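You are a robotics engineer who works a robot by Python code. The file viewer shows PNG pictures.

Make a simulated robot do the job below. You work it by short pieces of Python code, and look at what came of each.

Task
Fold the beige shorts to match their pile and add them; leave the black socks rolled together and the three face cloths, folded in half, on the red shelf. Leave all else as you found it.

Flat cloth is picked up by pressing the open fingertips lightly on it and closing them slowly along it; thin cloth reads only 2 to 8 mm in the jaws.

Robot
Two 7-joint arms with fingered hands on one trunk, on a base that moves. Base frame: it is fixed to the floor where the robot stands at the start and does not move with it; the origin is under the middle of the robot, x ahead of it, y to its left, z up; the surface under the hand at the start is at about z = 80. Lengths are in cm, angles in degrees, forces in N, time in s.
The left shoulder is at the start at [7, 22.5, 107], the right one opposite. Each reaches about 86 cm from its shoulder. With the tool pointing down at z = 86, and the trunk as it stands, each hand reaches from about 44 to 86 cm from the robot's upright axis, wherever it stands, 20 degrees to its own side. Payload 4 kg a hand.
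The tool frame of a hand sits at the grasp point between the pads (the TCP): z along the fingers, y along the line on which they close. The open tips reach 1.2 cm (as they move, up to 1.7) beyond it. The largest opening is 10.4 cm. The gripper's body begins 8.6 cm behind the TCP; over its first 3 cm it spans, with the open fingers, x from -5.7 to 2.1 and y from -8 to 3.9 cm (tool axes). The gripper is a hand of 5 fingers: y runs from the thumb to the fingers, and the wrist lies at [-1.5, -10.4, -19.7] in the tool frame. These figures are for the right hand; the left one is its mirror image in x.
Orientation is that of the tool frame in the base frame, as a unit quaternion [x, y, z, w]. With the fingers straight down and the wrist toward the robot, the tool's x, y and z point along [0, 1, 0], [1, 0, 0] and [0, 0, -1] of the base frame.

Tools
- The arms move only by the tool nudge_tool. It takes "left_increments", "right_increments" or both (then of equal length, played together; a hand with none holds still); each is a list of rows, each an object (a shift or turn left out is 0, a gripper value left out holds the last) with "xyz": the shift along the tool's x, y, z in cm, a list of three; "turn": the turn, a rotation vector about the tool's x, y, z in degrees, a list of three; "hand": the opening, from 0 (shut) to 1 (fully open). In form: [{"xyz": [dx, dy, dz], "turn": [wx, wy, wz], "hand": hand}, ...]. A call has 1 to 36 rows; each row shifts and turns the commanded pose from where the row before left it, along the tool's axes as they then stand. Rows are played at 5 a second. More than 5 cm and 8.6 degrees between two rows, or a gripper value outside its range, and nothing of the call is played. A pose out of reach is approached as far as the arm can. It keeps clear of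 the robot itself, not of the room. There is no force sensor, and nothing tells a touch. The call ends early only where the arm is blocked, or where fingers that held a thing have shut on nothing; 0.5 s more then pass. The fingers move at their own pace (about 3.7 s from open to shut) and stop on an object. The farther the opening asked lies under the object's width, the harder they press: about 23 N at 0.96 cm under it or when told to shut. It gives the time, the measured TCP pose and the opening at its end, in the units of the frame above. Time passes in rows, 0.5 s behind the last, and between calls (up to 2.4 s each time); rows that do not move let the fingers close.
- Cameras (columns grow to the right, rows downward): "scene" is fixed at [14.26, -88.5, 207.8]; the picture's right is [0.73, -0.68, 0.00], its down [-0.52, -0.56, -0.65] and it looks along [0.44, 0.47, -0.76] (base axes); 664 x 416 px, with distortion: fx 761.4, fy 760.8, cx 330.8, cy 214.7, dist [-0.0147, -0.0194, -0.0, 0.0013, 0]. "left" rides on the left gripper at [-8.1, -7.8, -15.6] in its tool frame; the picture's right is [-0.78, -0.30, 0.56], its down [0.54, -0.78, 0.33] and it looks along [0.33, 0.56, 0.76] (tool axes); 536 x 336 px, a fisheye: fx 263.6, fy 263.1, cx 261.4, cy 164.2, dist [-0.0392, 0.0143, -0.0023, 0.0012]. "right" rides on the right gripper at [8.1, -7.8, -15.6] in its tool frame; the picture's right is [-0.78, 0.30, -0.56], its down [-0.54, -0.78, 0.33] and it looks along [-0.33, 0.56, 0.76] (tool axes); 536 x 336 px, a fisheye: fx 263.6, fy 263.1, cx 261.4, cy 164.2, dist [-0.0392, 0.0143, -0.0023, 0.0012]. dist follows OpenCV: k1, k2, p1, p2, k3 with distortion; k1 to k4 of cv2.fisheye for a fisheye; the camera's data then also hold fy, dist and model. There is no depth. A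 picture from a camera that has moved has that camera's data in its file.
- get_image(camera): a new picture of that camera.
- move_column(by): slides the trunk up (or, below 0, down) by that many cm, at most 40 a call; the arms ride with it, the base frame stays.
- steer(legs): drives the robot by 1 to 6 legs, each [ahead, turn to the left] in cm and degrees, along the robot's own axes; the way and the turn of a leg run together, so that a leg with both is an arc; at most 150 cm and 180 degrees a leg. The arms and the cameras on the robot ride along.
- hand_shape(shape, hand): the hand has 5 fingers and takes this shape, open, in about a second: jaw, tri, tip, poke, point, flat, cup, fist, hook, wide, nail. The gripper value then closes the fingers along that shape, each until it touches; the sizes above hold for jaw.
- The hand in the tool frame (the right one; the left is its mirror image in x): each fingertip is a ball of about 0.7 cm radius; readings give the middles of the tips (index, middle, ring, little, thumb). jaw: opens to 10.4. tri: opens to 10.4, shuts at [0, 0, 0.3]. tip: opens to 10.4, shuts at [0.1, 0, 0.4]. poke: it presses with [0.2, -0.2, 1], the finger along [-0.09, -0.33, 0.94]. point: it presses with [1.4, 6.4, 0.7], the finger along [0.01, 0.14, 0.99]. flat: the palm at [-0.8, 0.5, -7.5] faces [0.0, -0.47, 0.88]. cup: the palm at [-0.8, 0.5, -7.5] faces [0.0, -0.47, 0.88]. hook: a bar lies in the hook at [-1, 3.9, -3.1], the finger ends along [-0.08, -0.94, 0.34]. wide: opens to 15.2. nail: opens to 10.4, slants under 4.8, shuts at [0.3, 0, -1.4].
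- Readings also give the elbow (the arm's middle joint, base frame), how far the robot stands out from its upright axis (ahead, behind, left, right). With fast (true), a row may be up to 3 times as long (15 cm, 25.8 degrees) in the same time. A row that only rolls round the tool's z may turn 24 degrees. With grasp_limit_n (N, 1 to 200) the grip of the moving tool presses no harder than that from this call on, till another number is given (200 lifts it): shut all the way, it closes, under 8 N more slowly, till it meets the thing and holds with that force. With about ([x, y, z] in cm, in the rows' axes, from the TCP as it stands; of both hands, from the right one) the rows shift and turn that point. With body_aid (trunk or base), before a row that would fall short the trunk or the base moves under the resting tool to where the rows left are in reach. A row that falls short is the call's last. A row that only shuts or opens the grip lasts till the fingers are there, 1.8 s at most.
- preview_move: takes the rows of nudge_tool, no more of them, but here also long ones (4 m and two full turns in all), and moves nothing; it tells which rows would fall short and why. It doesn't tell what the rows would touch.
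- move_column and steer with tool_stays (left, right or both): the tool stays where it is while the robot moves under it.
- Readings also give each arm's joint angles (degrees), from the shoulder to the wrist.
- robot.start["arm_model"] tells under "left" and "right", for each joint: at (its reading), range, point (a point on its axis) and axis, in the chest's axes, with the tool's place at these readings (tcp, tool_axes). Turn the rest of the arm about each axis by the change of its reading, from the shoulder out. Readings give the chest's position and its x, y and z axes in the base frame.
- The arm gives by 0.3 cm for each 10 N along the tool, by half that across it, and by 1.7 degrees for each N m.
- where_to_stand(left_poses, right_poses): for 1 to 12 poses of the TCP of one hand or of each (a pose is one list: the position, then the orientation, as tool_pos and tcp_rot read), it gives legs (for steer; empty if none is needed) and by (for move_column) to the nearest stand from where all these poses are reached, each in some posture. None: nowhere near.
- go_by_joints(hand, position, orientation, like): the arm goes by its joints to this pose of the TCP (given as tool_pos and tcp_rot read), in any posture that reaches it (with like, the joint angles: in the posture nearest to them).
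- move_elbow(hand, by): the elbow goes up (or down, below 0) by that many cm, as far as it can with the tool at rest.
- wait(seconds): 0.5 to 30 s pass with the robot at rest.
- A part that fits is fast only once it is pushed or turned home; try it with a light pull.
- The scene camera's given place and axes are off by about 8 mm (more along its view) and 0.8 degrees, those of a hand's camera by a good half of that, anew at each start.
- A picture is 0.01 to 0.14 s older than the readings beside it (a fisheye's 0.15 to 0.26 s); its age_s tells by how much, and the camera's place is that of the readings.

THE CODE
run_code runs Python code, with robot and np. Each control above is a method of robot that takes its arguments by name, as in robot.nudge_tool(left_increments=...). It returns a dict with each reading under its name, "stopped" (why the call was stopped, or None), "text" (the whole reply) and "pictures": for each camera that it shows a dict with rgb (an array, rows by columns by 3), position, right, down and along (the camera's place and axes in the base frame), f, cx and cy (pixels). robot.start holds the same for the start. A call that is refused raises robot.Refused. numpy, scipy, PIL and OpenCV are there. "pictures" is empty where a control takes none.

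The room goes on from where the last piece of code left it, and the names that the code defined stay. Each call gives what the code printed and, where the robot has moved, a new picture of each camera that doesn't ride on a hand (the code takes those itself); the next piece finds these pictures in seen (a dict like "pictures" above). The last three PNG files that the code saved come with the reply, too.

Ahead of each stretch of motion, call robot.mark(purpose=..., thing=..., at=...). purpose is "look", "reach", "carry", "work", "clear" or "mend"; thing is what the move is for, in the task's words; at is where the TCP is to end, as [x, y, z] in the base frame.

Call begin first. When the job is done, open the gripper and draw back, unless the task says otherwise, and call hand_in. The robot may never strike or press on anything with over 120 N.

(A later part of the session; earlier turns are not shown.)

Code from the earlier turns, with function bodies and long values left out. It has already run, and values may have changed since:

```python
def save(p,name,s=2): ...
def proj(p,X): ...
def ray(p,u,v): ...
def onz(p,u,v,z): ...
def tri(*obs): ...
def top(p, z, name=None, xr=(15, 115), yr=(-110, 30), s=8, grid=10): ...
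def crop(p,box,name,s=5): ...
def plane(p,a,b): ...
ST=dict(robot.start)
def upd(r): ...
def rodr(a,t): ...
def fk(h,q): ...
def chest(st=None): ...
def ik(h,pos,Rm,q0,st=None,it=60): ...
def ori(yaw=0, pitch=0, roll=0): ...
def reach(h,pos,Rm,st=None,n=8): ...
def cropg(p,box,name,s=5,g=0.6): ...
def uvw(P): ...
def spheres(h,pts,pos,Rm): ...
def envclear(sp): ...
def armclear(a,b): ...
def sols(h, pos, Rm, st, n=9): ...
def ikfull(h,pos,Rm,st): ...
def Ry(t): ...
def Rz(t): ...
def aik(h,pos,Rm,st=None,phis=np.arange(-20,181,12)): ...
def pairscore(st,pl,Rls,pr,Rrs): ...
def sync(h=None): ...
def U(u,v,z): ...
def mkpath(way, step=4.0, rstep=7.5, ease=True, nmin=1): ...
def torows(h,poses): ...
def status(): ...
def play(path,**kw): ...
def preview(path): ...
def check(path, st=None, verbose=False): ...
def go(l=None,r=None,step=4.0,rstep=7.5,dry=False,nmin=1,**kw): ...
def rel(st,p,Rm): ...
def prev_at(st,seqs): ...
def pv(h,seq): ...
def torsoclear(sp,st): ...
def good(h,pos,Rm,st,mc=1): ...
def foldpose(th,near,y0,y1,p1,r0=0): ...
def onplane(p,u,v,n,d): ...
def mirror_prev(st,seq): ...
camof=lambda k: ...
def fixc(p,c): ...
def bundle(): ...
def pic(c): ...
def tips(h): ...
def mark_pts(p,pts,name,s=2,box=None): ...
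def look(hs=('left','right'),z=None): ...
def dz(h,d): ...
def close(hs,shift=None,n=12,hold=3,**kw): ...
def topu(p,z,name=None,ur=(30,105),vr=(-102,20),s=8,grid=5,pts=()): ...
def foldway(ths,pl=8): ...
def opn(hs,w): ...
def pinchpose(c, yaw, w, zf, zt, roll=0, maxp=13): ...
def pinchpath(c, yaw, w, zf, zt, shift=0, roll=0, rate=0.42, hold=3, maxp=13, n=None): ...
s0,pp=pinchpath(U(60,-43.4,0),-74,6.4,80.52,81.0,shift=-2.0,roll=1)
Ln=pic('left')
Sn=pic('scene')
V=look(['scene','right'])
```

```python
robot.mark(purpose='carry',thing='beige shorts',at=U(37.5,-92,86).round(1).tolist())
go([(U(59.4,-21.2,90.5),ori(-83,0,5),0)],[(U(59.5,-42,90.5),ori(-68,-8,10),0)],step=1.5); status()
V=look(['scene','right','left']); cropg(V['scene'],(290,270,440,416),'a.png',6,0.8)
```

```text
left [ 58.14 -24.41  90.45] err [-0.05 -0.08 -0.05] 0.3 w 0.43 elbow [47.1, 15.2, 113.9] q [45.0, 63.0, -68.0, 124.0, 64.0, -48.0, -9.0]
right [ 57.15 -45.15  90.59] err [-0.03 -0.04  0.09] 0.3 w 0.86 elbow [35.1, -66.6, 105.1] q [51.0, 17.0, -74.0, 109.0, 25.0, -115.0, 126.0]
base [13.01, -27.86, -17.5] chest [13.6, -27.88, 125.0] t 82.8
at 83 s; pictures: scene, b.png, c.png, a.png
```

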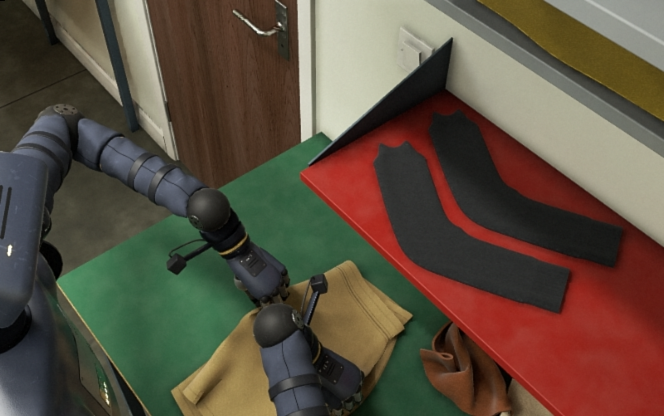

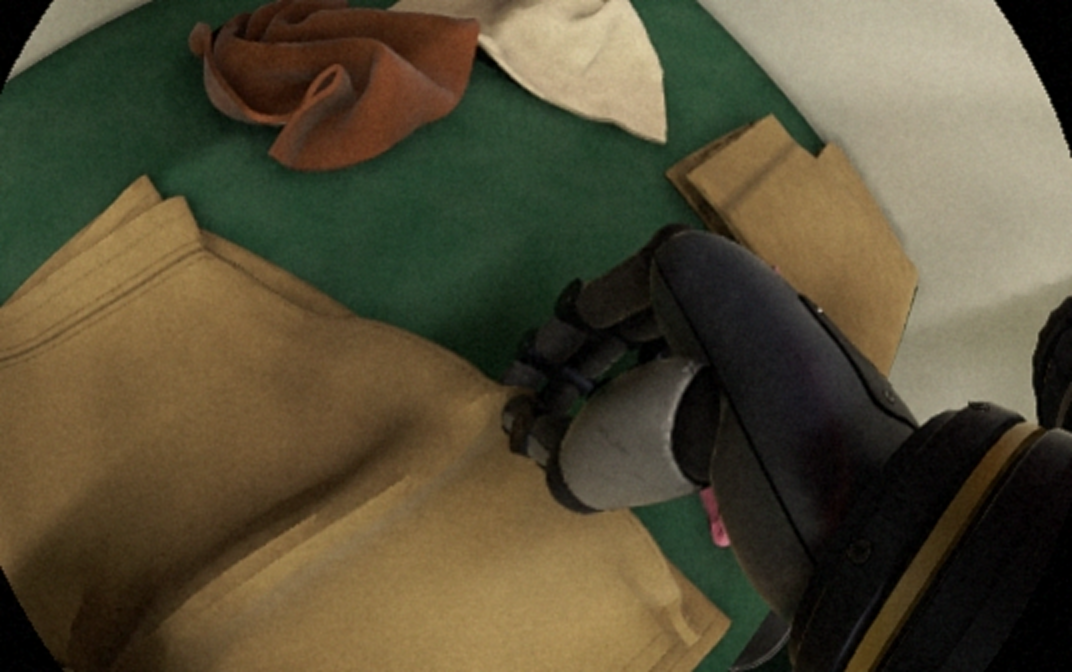

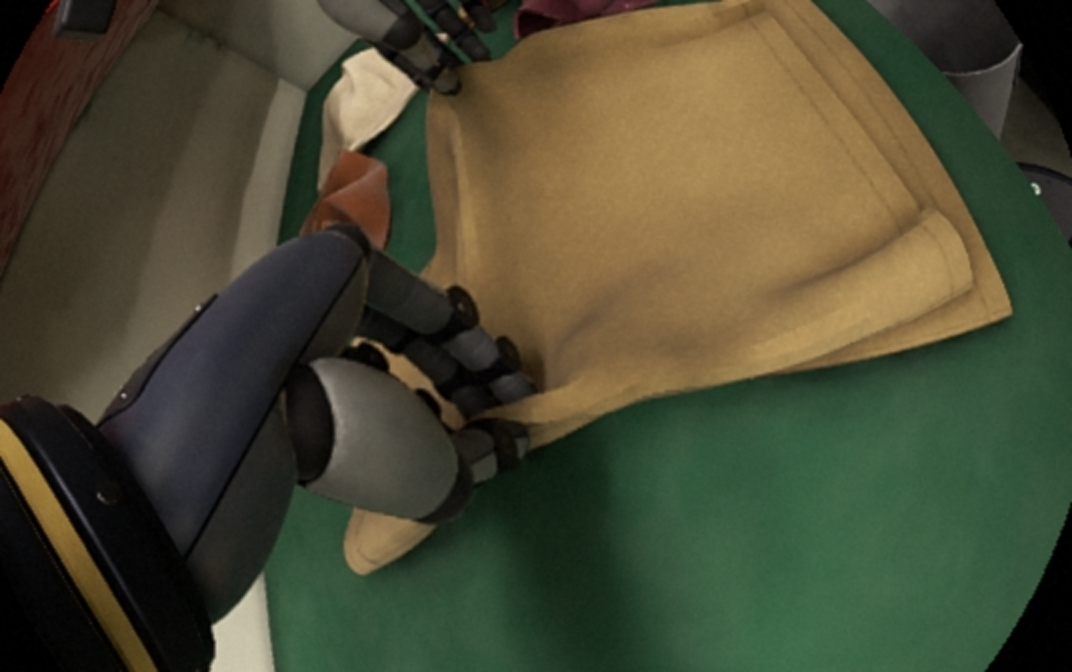

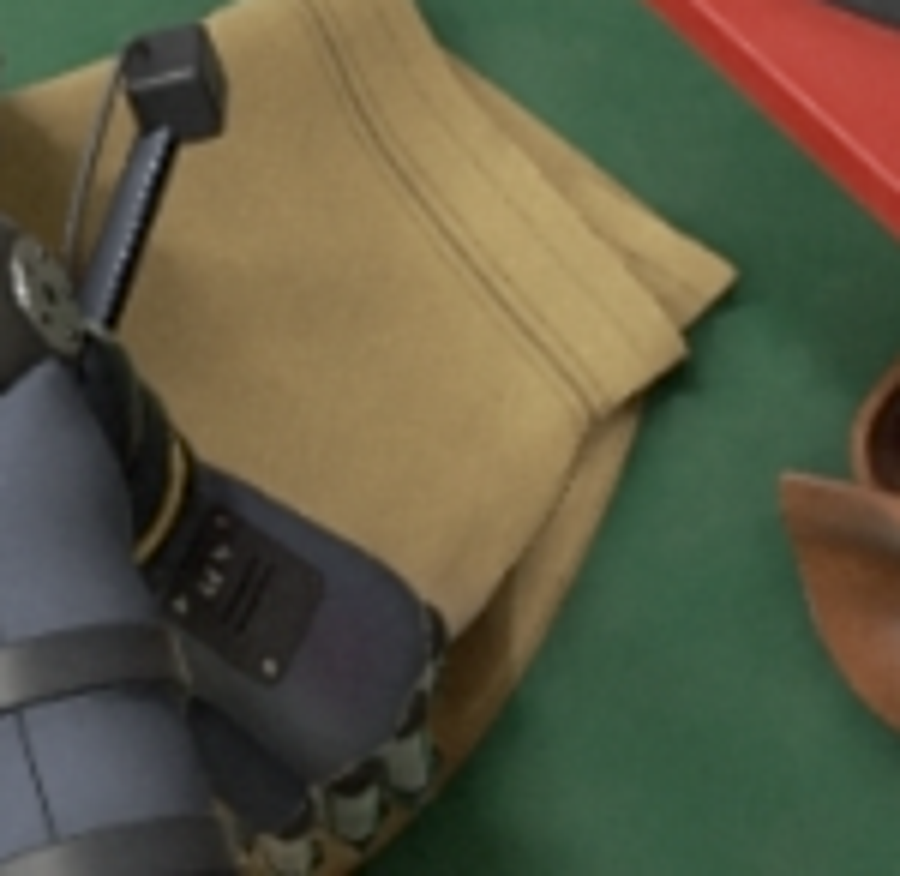

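```python
robot.mark(purpose='mend',thing='beige shorts',at=U(59.5,-42.5,81.1).round(1).tolist())
go([(U(59.4,-20.6,88),ori(-84,1,3),0),(U(59.4,-20.6,82.6),ori(-86,2,0),0)],[(U(59.5,-38.5,88),ori(-68,-8,8),0),(U(59.5,-37.8,84),ori(-68,-8,3),0)],step=1.5)
opn(['right'],2.5)
status()
V=look(['scene','right','left']); cropg(V['scene'],(290,270,440,416),'a.png',6,0.8)
```

```text
left [ 58.24 -23.76  82.6 ] err [ 0.02 -0.03  0.  ] 0.4 w 0.43 elbow [46.6, 14.4, 111.4] q [39.0, 60.0, -72.0, 111.0, 75.0, -38.0, -28.0]
right [ 57.37 -40.96  84.08] err [-0.03 -0.05  0.08] 0.2 w 2.57 elbow [37.7, -62.4, 105.4] q [53.0, 9.0, -85.0, 94.0, 30.0, -109.0, 130.0]
base [13.01, -27.86, -17.5] chest [13.57, -27.86, 125.04] t 86.3
at 86 s; pictures: scene, b.png, c.png, a.png
```

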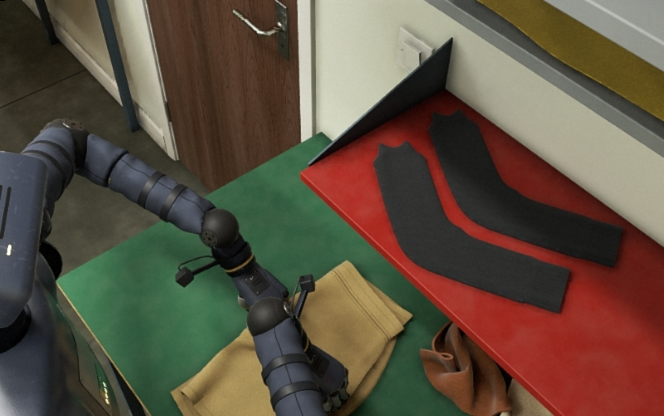

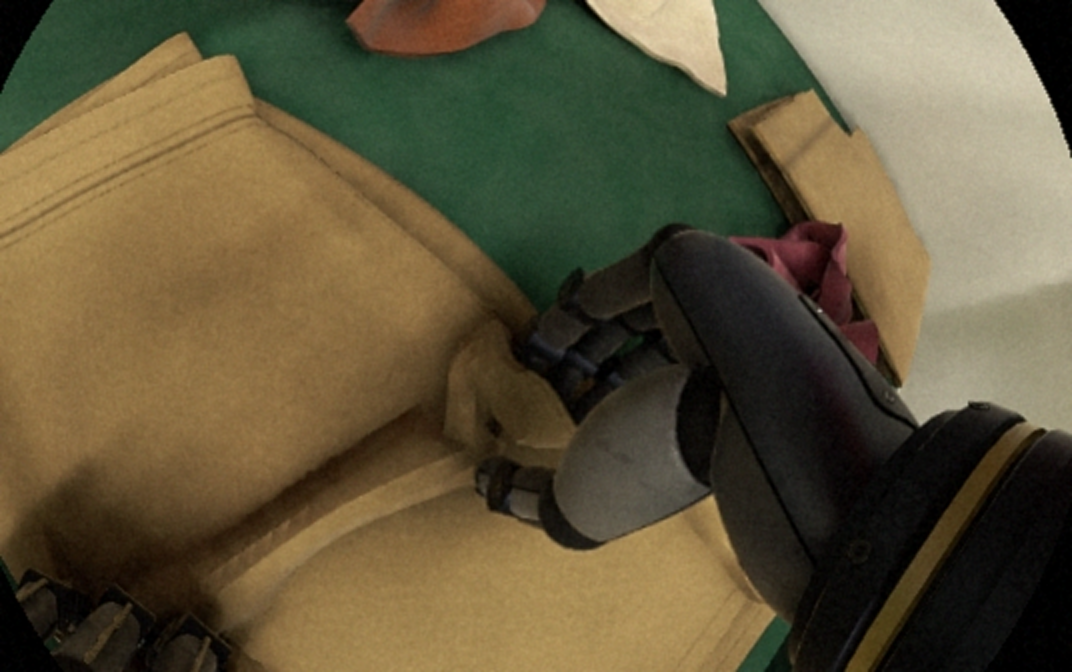

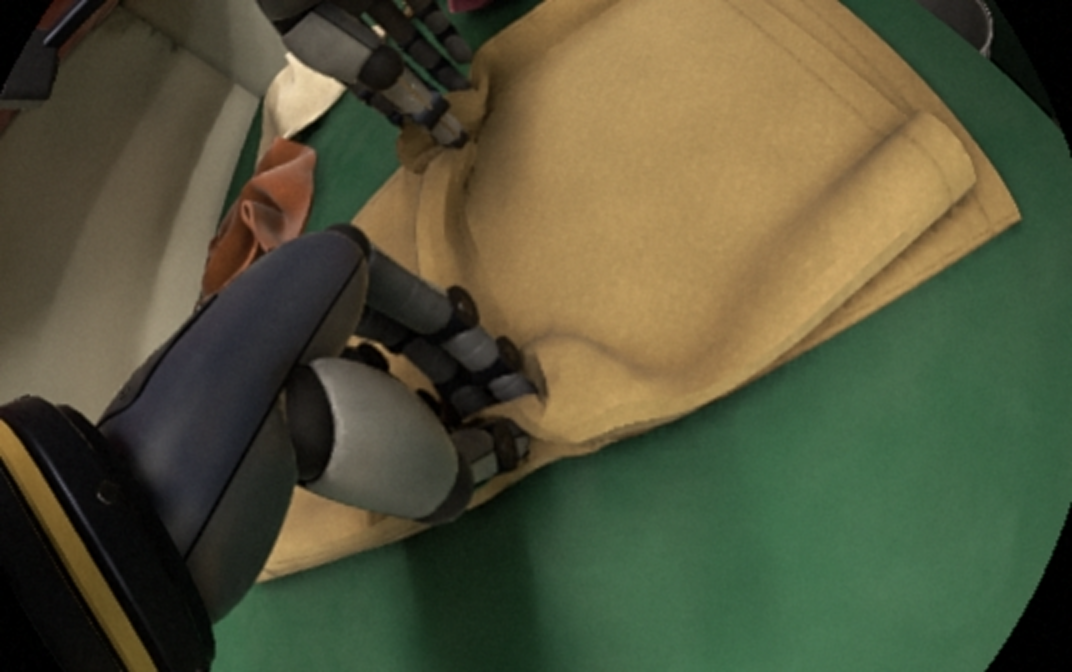

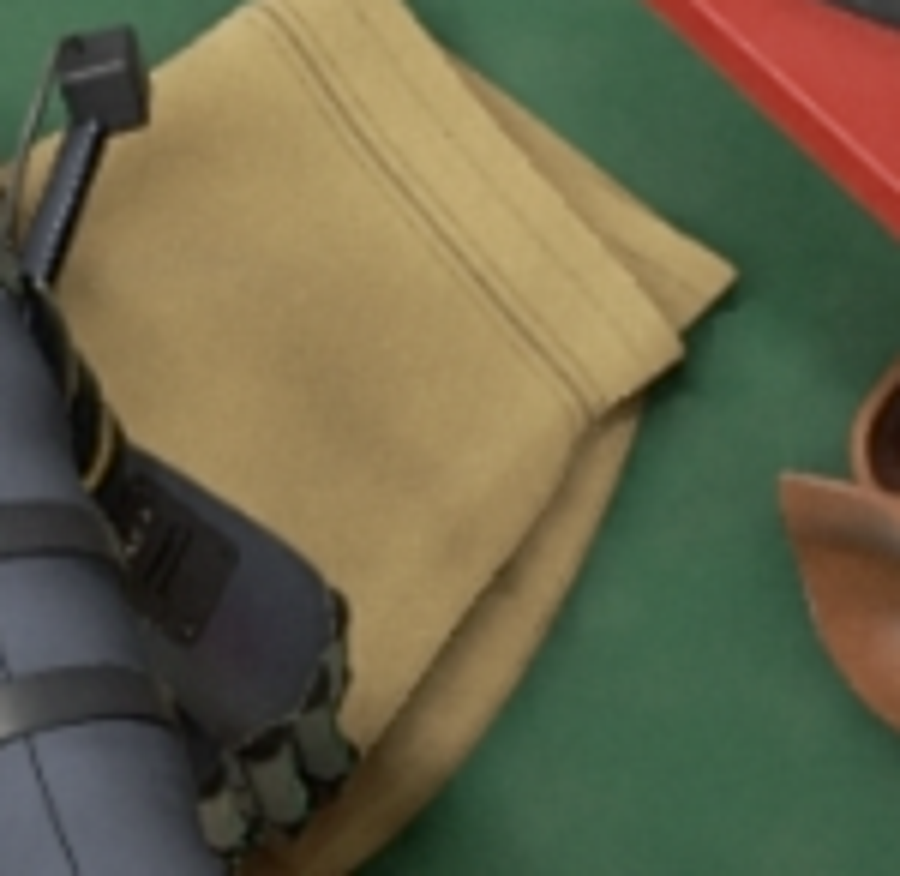

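```python
r_=[(U(59.5,-40.5,86.5),ori(-60,-5,3),3.5),(U(60,-43.5,85),ori(-22,0,0),5.5)]
p=mkpath({'right':r_}); t=preview(p); print(check(p),t[:100])
play(p); status()
V=look(['right'],z=80.3); topu(V['right'],80.4,'b.png',(45,88),(-52,-18),20,pts=tips('right')[[0,1,4]]); cropg(pic('scene'),(290,270,440,416),'c.png',6,0.8)
```

```text
(8, {'left': (5.5, 'table', 0), 'right': (7.6, 'table', 0), 'arms': (8.8, 0)}, {'left': [47.0, 14.0, 111.0], 'right': [35.0, -72.0, 111.0]}) every row is in reach
right fingertips at the last pose, as now bent (base frame): [[59.6, -46.9, 84
left [ 58.23 -23.77  82.61] err [ 0.01 -0.04  0.01] 0.4 w 0.43 elbow [46.6, 14.4, 111.4] q [39.0, 60.0, -72.0, 111.0, 75.0, -38.0, -28.0]
right [ 57.56 -46.75  85.14] err [-0.04 -0.12  0.14] 0.1 w 5.34 elbow [35.2, -72.1, 111.1] q [63.0, 27.0, -98.0, 110.0, 23.0, -83.0, 97.0]
base [13.01, -27.86, -17.5] chest [13.56, -27.88, 125.0] t 88.4
at 88 s; pictures: scene, a.png, b.png, c.png
```

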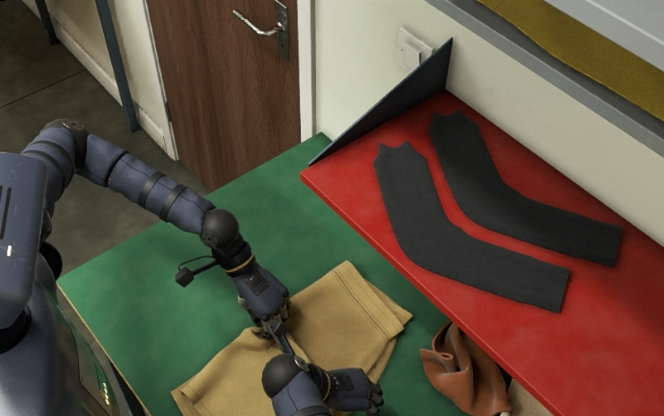

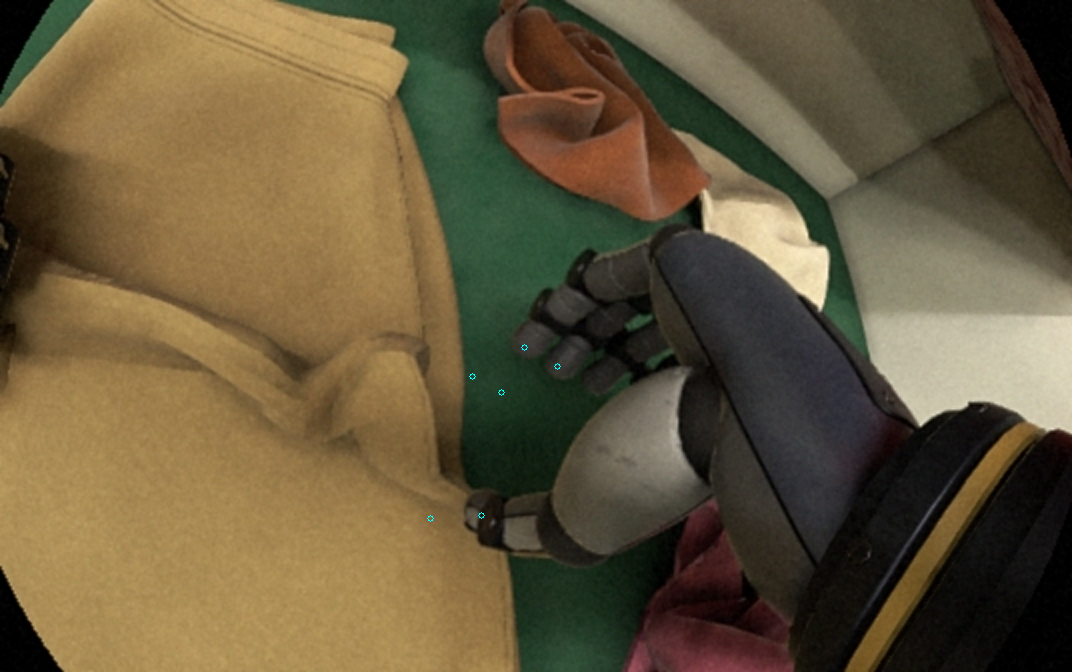

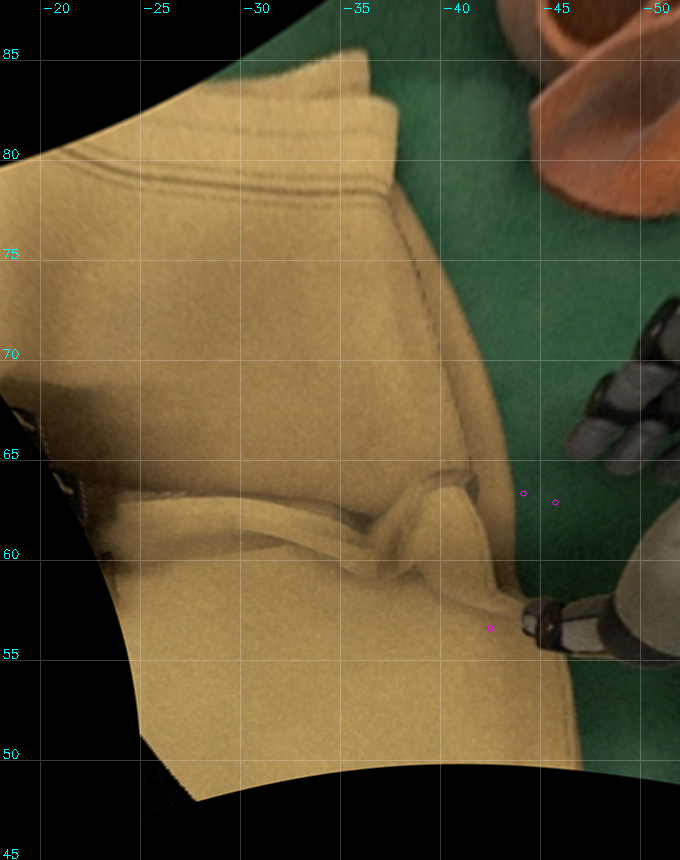

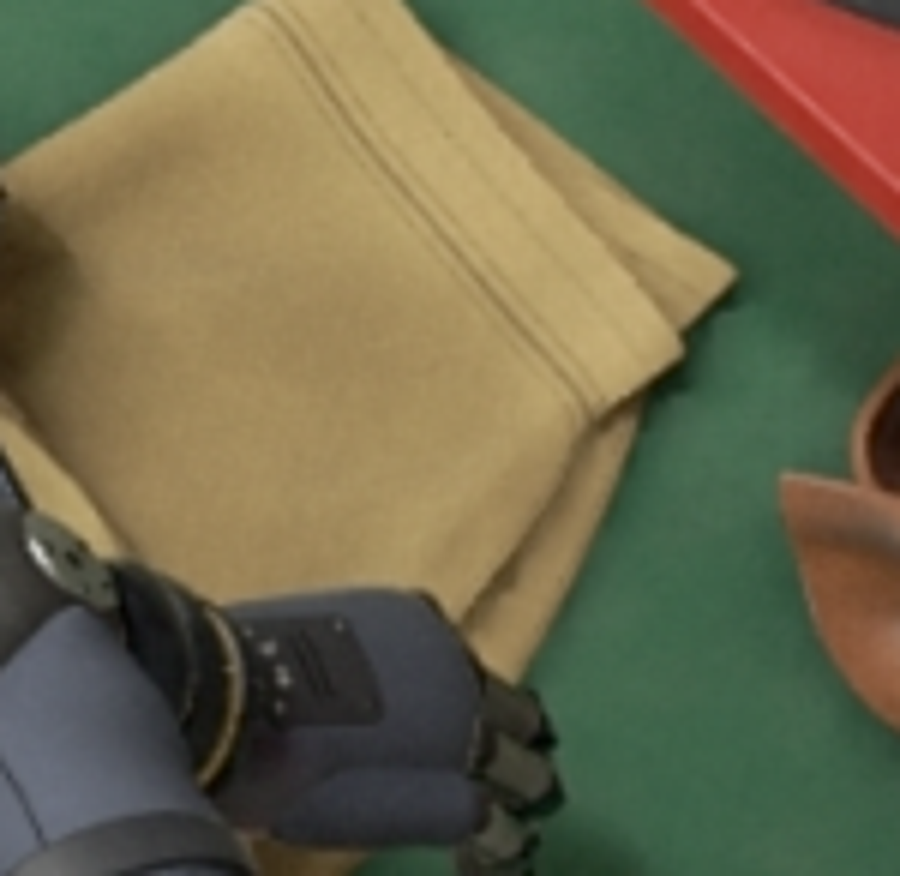

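```python
s0,pp=pinchpath(U(59.7,-42.4,0),-5,6.2,80.62,80.85,shift=-1.2,roll=-3,maxp=7)
go(r=[(s0[0]+[0,0,2],s0[1],6.2),(s0[0],s0[1],6.2)],step=1.0); status(); print(uvw(tips('right')).round(2))
V=look(['right'])
```

```text
left [ 58.22 -23.76  82.6 ] err [ 0.   -0.03  0.  ] 0.5 w 0.43 elbow [46.6, 14.3, 111.5] q [39.0, 60.0, -72.0, 111.0, 75.0, -38.0, -28.0]
right [ 57.33 -45.62  81.34] err [-0.03 -0.1   0.25] 0.2 w 6.04 elbow [35.1, -72.1, 111.0] q [63.0, 27.0, -104.0, 106.0, 20.0, -70.0, 85.0]
base [13.01, -27.86, -17.5] chest [13.54, -27.86, 125.14] t 90.0
[[ 63.53 -42.08  80.86]
 [ 63.52 -43.71  80.92]
 [ 63.32 -45.41  81.4 ]
 [ 63.56 -46.87  82.76]
 [ 55.91 -42.46  81.09]]
at 90 s; pictures: scene, a.png
```

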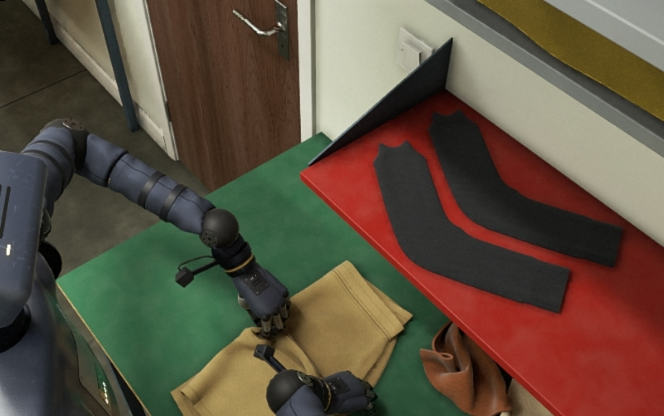

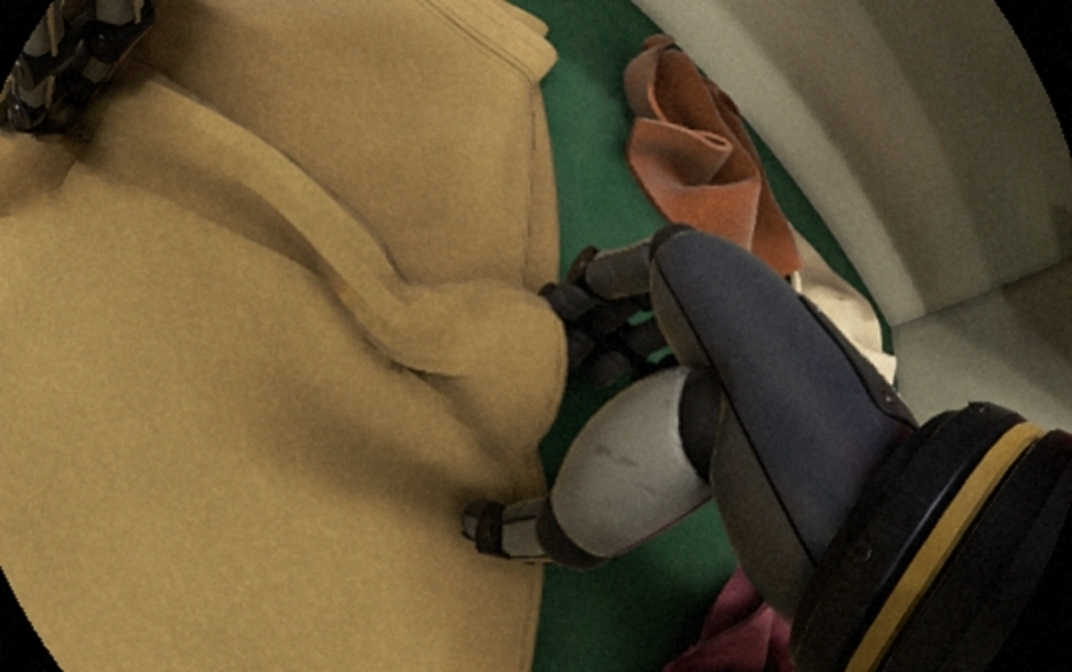

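```python
play({'right':pp}); status(); print(uvw(tips('right')).round(2))
V=look(['right'])
go([(U(59.4,-20.9,87),ori(-84,1,2),0)],[(U(59,-42.2,87),ori(-8,0,-3),0)],step=1.2); status()
V=look(['right','right']); cropg(pic('scene'),(290,270,440,416),'c.png',6,0.8)
```

```text
left [ 58.24 -23.76  82.6 ] err [ 0.02 -0.03  0.  ] 0.4 w 0.43 elbow [46.6, 14.3, 111.5] q [39.0, 60.0, -72.0, 111.0, 75.0, -38.0, -28.0]
right [ 56.22 -45.43  81.33] err [ 0.06 -0.02  0.24] 0.4 w 0.94 elbow [35.0, -72.3, 111.2] q [63.0, 27.0, -103.0, 107.0, 24.0, -70.0, 84.0]
base [13.01, -27.86, -17.5] chest [13.57, -27.86, 125.14] t 93.8
[[ 60.12 -41.87  80.83]
 [ 59.56 -43.61  81.06]
 [ 59.33 -45.3   81.37]
 [ 59.61 -46.62  82.65]
 [ 58.86 -42.16  81.56]]
left [ 58.18 -24.07  86.95] err [-0.02 -0.04 -0.05] 0.3 w 0.43 elbow [46.8, 15.0, 112.9] q [42.0, 62.0, -69.0, 118.0, 69.0, -43.0, -17.0]
right [ 56.6  -45.37  87.08] err [-0.07 -0.09  0.08] 0.3 w 0.9 elbow [35.5, -73.0, 113.1] q [67.0, 28.0, -100.0, 114.0, 25.0, -79.0, 87.0]
base [13.01, -27.86, -17.5] chest [13.59, -27.86, 125.13] t 95.6
at 96 s; pictures: scene, a.png, b.png, c.png
```

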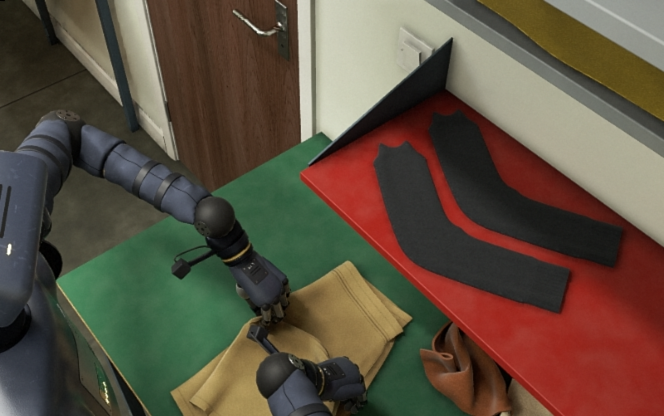

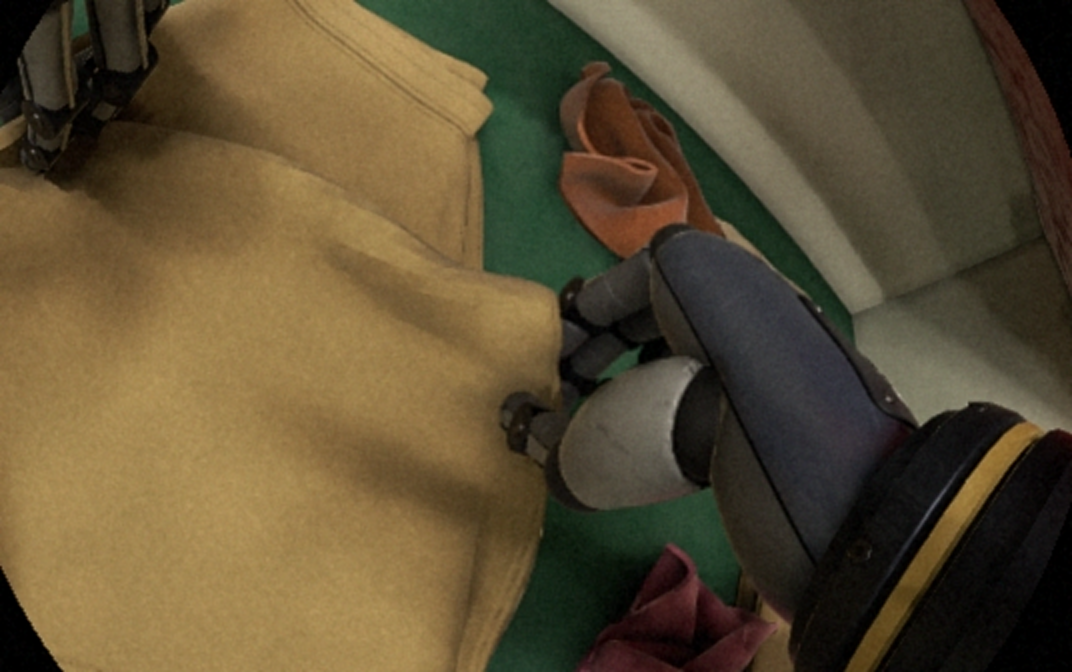

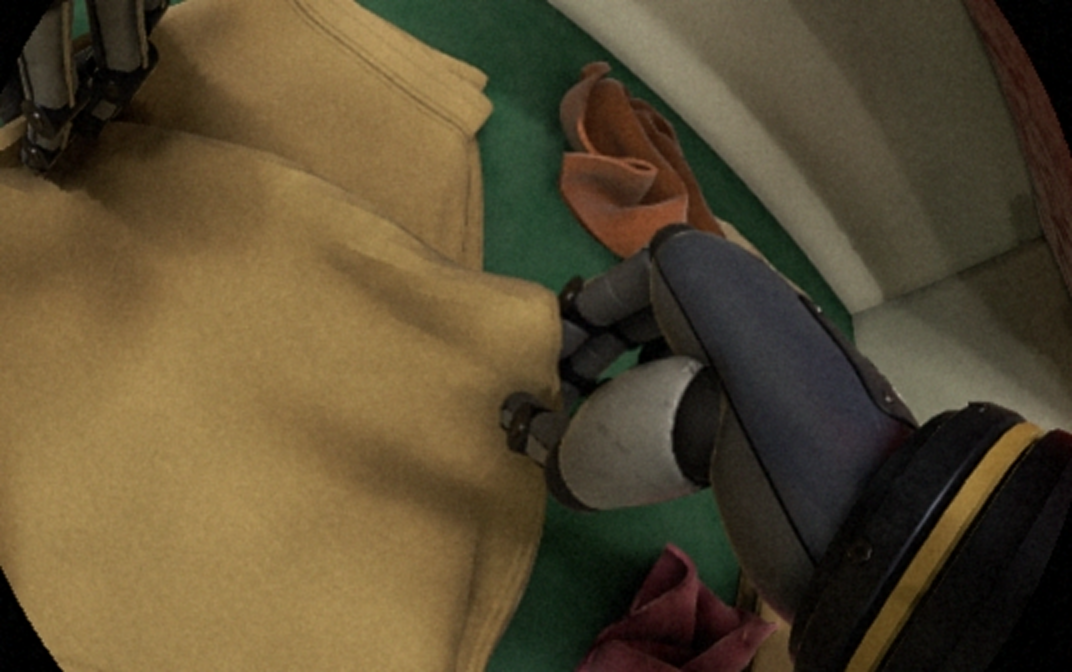

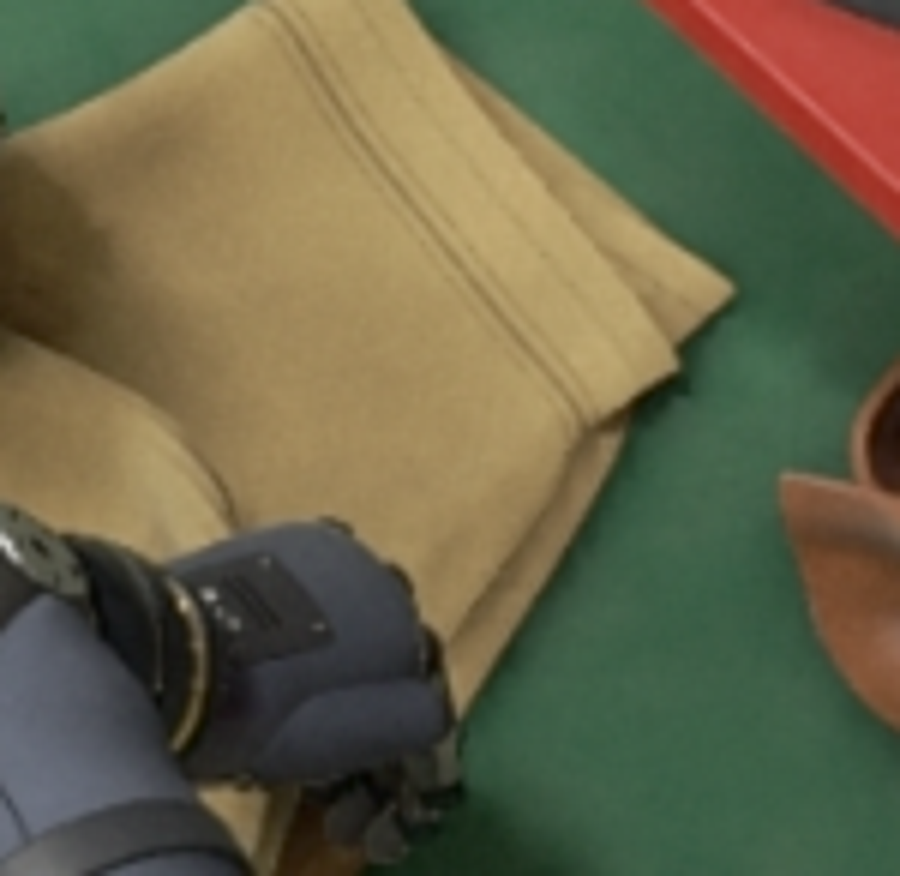

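```python
robot.mark(purpose='carry',thing='beige shorts',at=U(37.5,-92,86).round(1).tolist())
l=[(U(59.6,-21.5,96),ori(-80,3,8),0),(U(60,-24,104),ori(-76,6,16),0)]
r_=[(U(59.3,-43,96),ori(-10,8,-5),0),(U(60,-45.5,104),ori(-12,16,-6),0)]
p=mkpath({'left':l,'right':r_},step=2.2); t=preview(p); print(check(p),t[:200])
if t.startswith('every'):
    play(p); status(); V=look()
```

```text
(10, {'left': (8.0, 'red', 9), 'right': (8.1, 'red', 9), 'arms': (7.9, 9)}, {'left': [49.0, 14.0, 116.0], 'right': [36.0, -75.0, 120.0]}) every row is in reach
left fingertips at the last pose, as now bent (base frame): [[58.3, -28.3, 103.5], [59.9, -28.0, 104.0], [61.3, -26.9, 104.8], [62.3, -26.7, 106.3], [58.7, -26.6, 103.9]]
right f
left [ 58.57 -27.21 103.92] err [-0.07 -0.05 -0.08] 0.1 w 0.43 elbow [49.4, 14.3, 116.6] q [56.0, 62.0, -60.0, 140.0, 55.0, -62.0, 13.0]
right [ 57.47 -48.68 104.1 ] err [-0.02 -0.05  0.1 ] 0.2 w 0.9 elbow [35.9, -75.3, 120.6] q [81.0, 33.0, -92.0, 132.0, 27.0, -98.0, 89.0]
base [13.01, -27.86, -17.5] chest [13.6, -27.86, 125.06] t 98.3
at 99 s; pictures: scene, a.png, b.png
```

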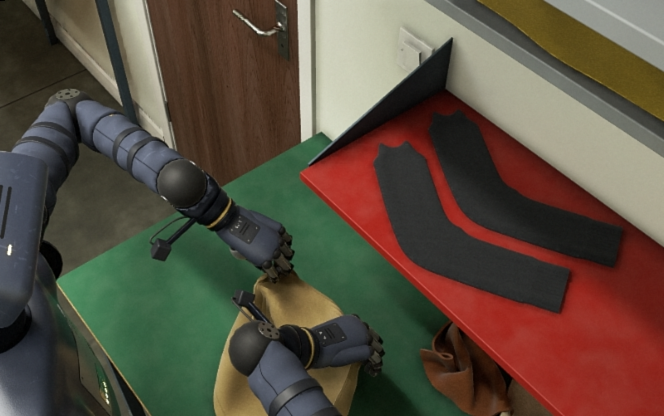

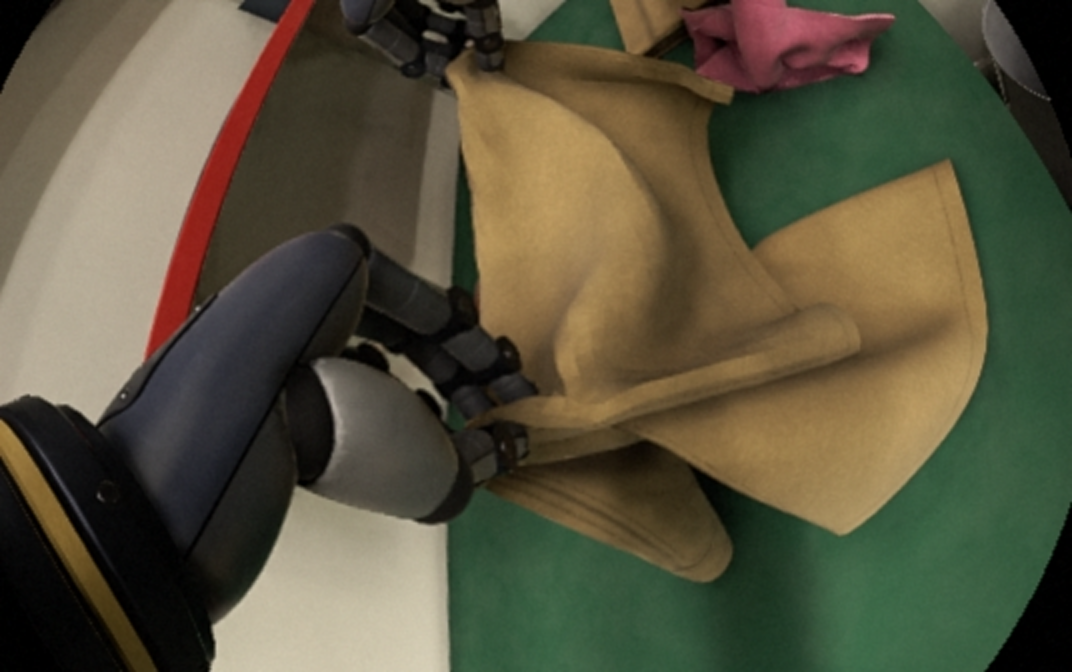

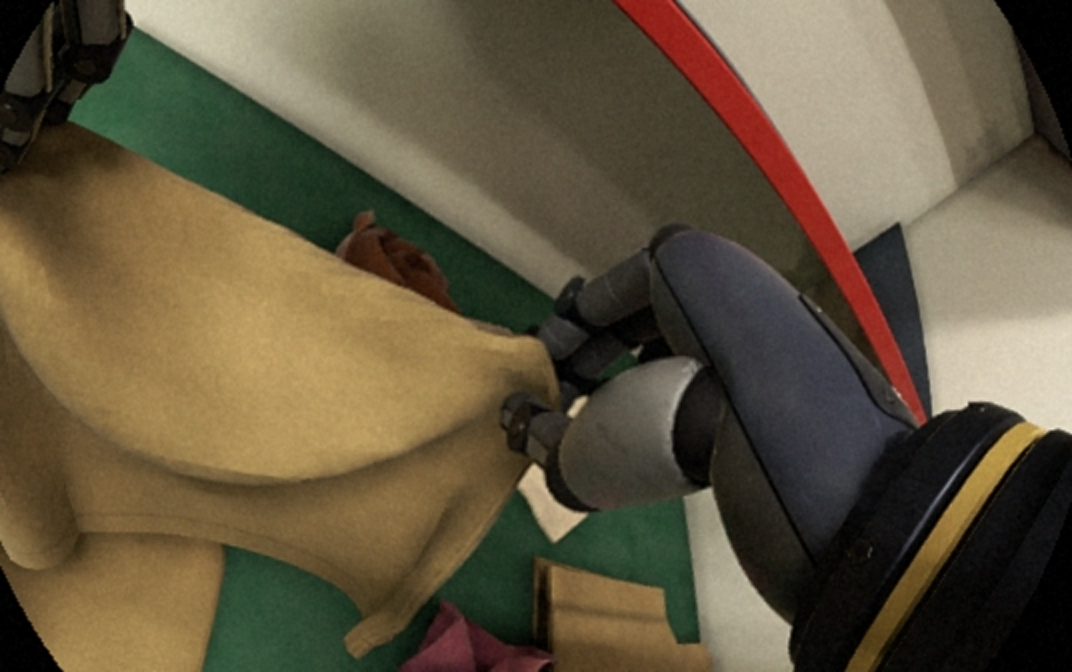

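```python
for uv in [(948,160),(752,250),(985,335),(845,535)]: print(uv,uvw(onz(V['left'],uv[0]/2,uv[1]/2,80.5)).round(1))
for uv in [(223,548),(205,668)]: print(uv,uvw(onz(V['right'],uv[0]/2,uv[1]/2,80.5)).round(1))
print(uvw(tri((V['left'],733/2,92/2),(V['right'],350/2,650/2))[0]))
topu(V['left'],80.5,'a.png',(30,80),(-55,-5),16); cropg(pic('scene'),(190,260,400,416),'b.png',5,0.8)
```

```text
(948, 160) [ 40.8 -39.3  80.5]
(752, 250) [ 58.4 -40.4  80.5]
(985, 335) [ 43.7 -27.2  80.5]
(845, 535) [ 55.9 -18.   80.5]
(223, 548) [ 57.8 -40.9  80.5]
(205, 668) [ 49.3 -41.   80.5]
[ 52.37386546 -46.97987033  89.5       ]
at 100 s; pictures: a.png, b.png
```

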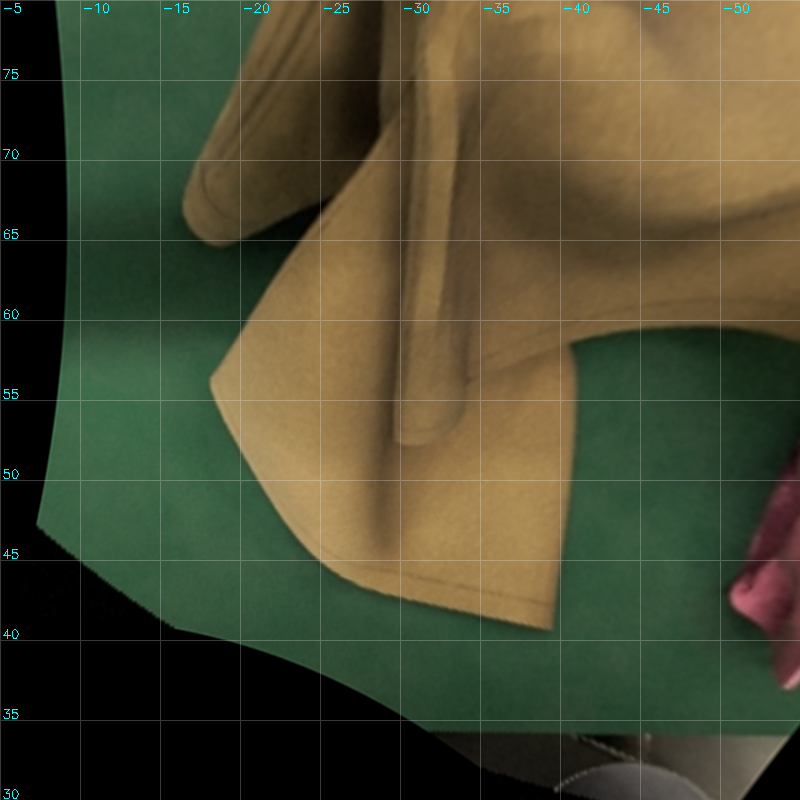

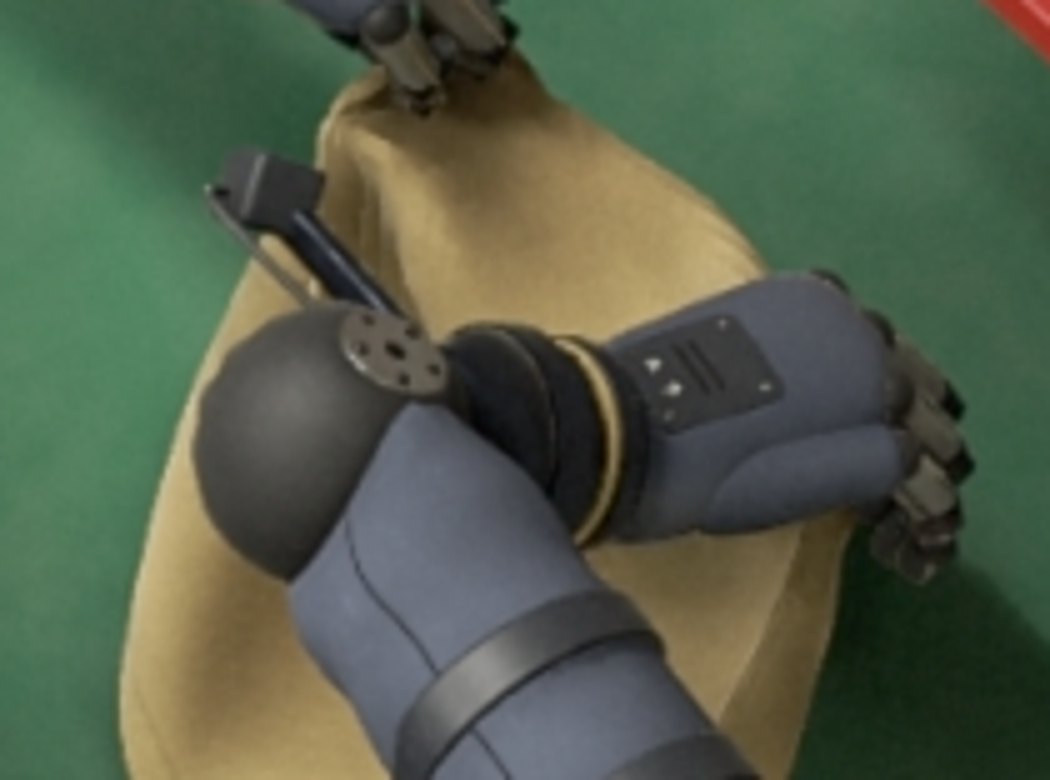

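```python
robot.mark(purpose='mend',thing='beige shorts',at=U(61.5,-30.5,85).round(1).tolist())
l=[(U(61,-17.5,97),ori(-80,6,10),0),(U(61.5,-13.3,89),ori(-84,5,4),0),(U(61.5,-12.3,85),ori(-86,5,0),0)]
r_=[(U(61,-38.5,97),ori(-12,8,-2),0),(U(61.5,-32.5,90),ori(-12,4,0),0),(U(61.5,-30,86),ori(-12,0,2),0)]
p=mkpath({'left':l,'right':r_},step=2.2); t=preview(p); print(check(p),t[:200])
if t.startswith('every'):
    play(p); status(); V=look()
```

```text
(12, {'left': (8.0, 'red', 1), 'right': (8.2, 'red', 0), 'arms': (8.1, 0)}, {'left': [44.0, 19.0, 116.0], 'right': [41.0, -63.0, 110.0]}) every row is in reach
left fingertips at the last pose, as now bent (base frame): [[60.0, -16.6, 84.6], [61.8, -16.6, 84.6], [63.6, -15.8, 85.0], [65.0, -15.8, 86.2], [60.9, -15.0, 84.8]]
right finger
left [ 60.75 -15.57  84.97] err [-0.01 -0.02 -0.03] 0.3 w 0.31 elbow [43.5, 18.7, 116.3] q [37.0, 72.0, -68.0, 108.0, 102.0, -36.0, -55.0]
right [ 59.75 -33.31  86.12] err [-0.07 -0.08  0.12] 0.3 w 0.9 elbow [40.7, -62.8, 110.2] q [64.0, 8.0, -98.0, 100.0, 24.0, -83.0, 95.0]
base [13.01, -27.86, -17.5] chest [13.57, -27.87, 125.09] t 102.6
at 103 s; pictures: scene, a.png, b.png
```

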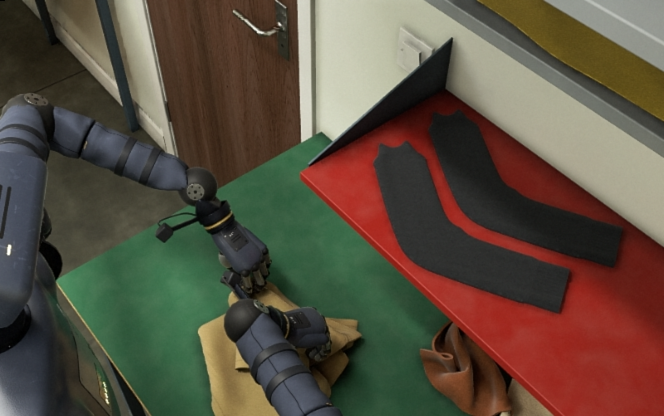

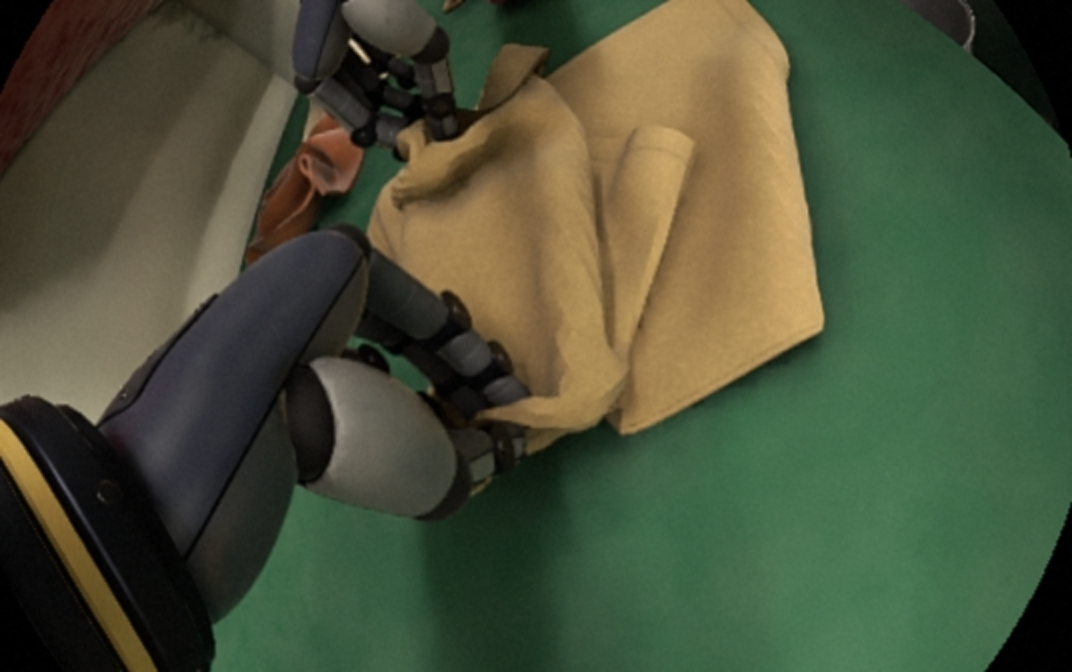

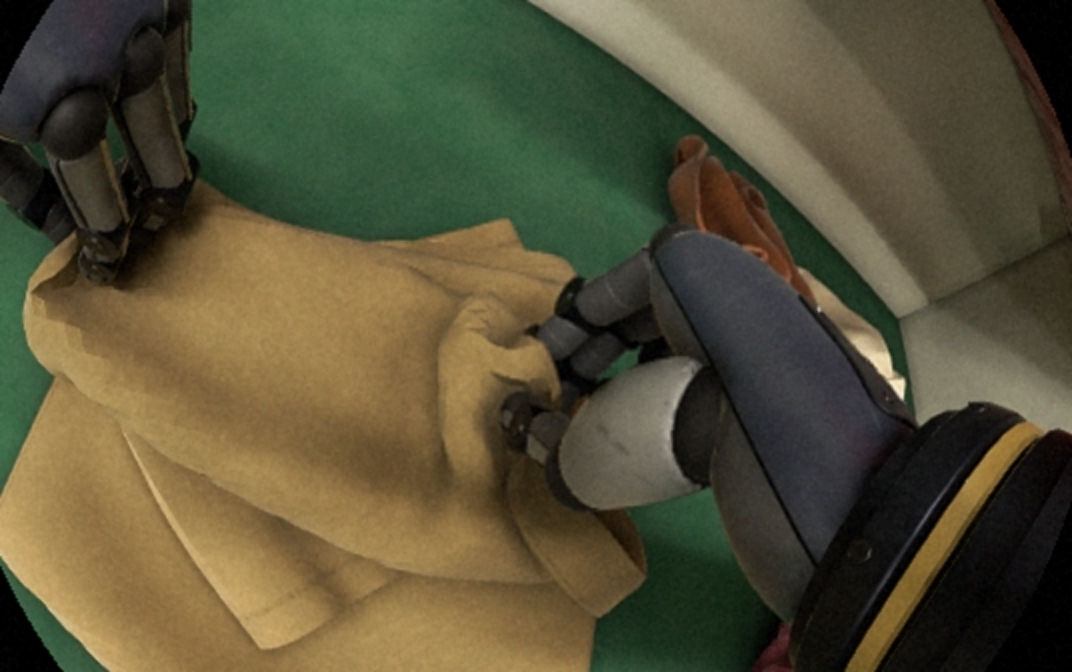

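```python
opn(['right'],3.0)
go(r=[(U(61.5,-33.5,88.5),ori(-12,0,0),4.5),(U(61,-40,88),ori(-10,0,0),6)]); status()
V=look(['right']); topu(V['right'],80.5,'b.png',(35,80),(-52,-5),18,pts=tips('right')[[0,1,4]]); cropg(pic('scene'),(190,260,400,416),'c.png',5,0.8)
```

```text
left [ 60.72 -15.57  84.97] err [-0.04 -0.02 -0.03] 0.2 w 0.27 elbow [43.5, 18.8, 116.2] q [37.0, 73.0, -68.0, 108.0, 102.0, -36.0, -54.0]
right [ 58.7  -43.26  88.08] err [-0.09 -0.07  0.08] 0.4 w 5.69 elbow [37.0, -71.5, 113.1] q [68.0, 25.0, -98.0, 111.0, 27.0, -78.0, 88.0]
base [13.01, -27.86, -17.5] chest [13.59, -27.85, 125.02] t 108.7
at 109 s; pictures: scene, a.png, b.png, c.png
```

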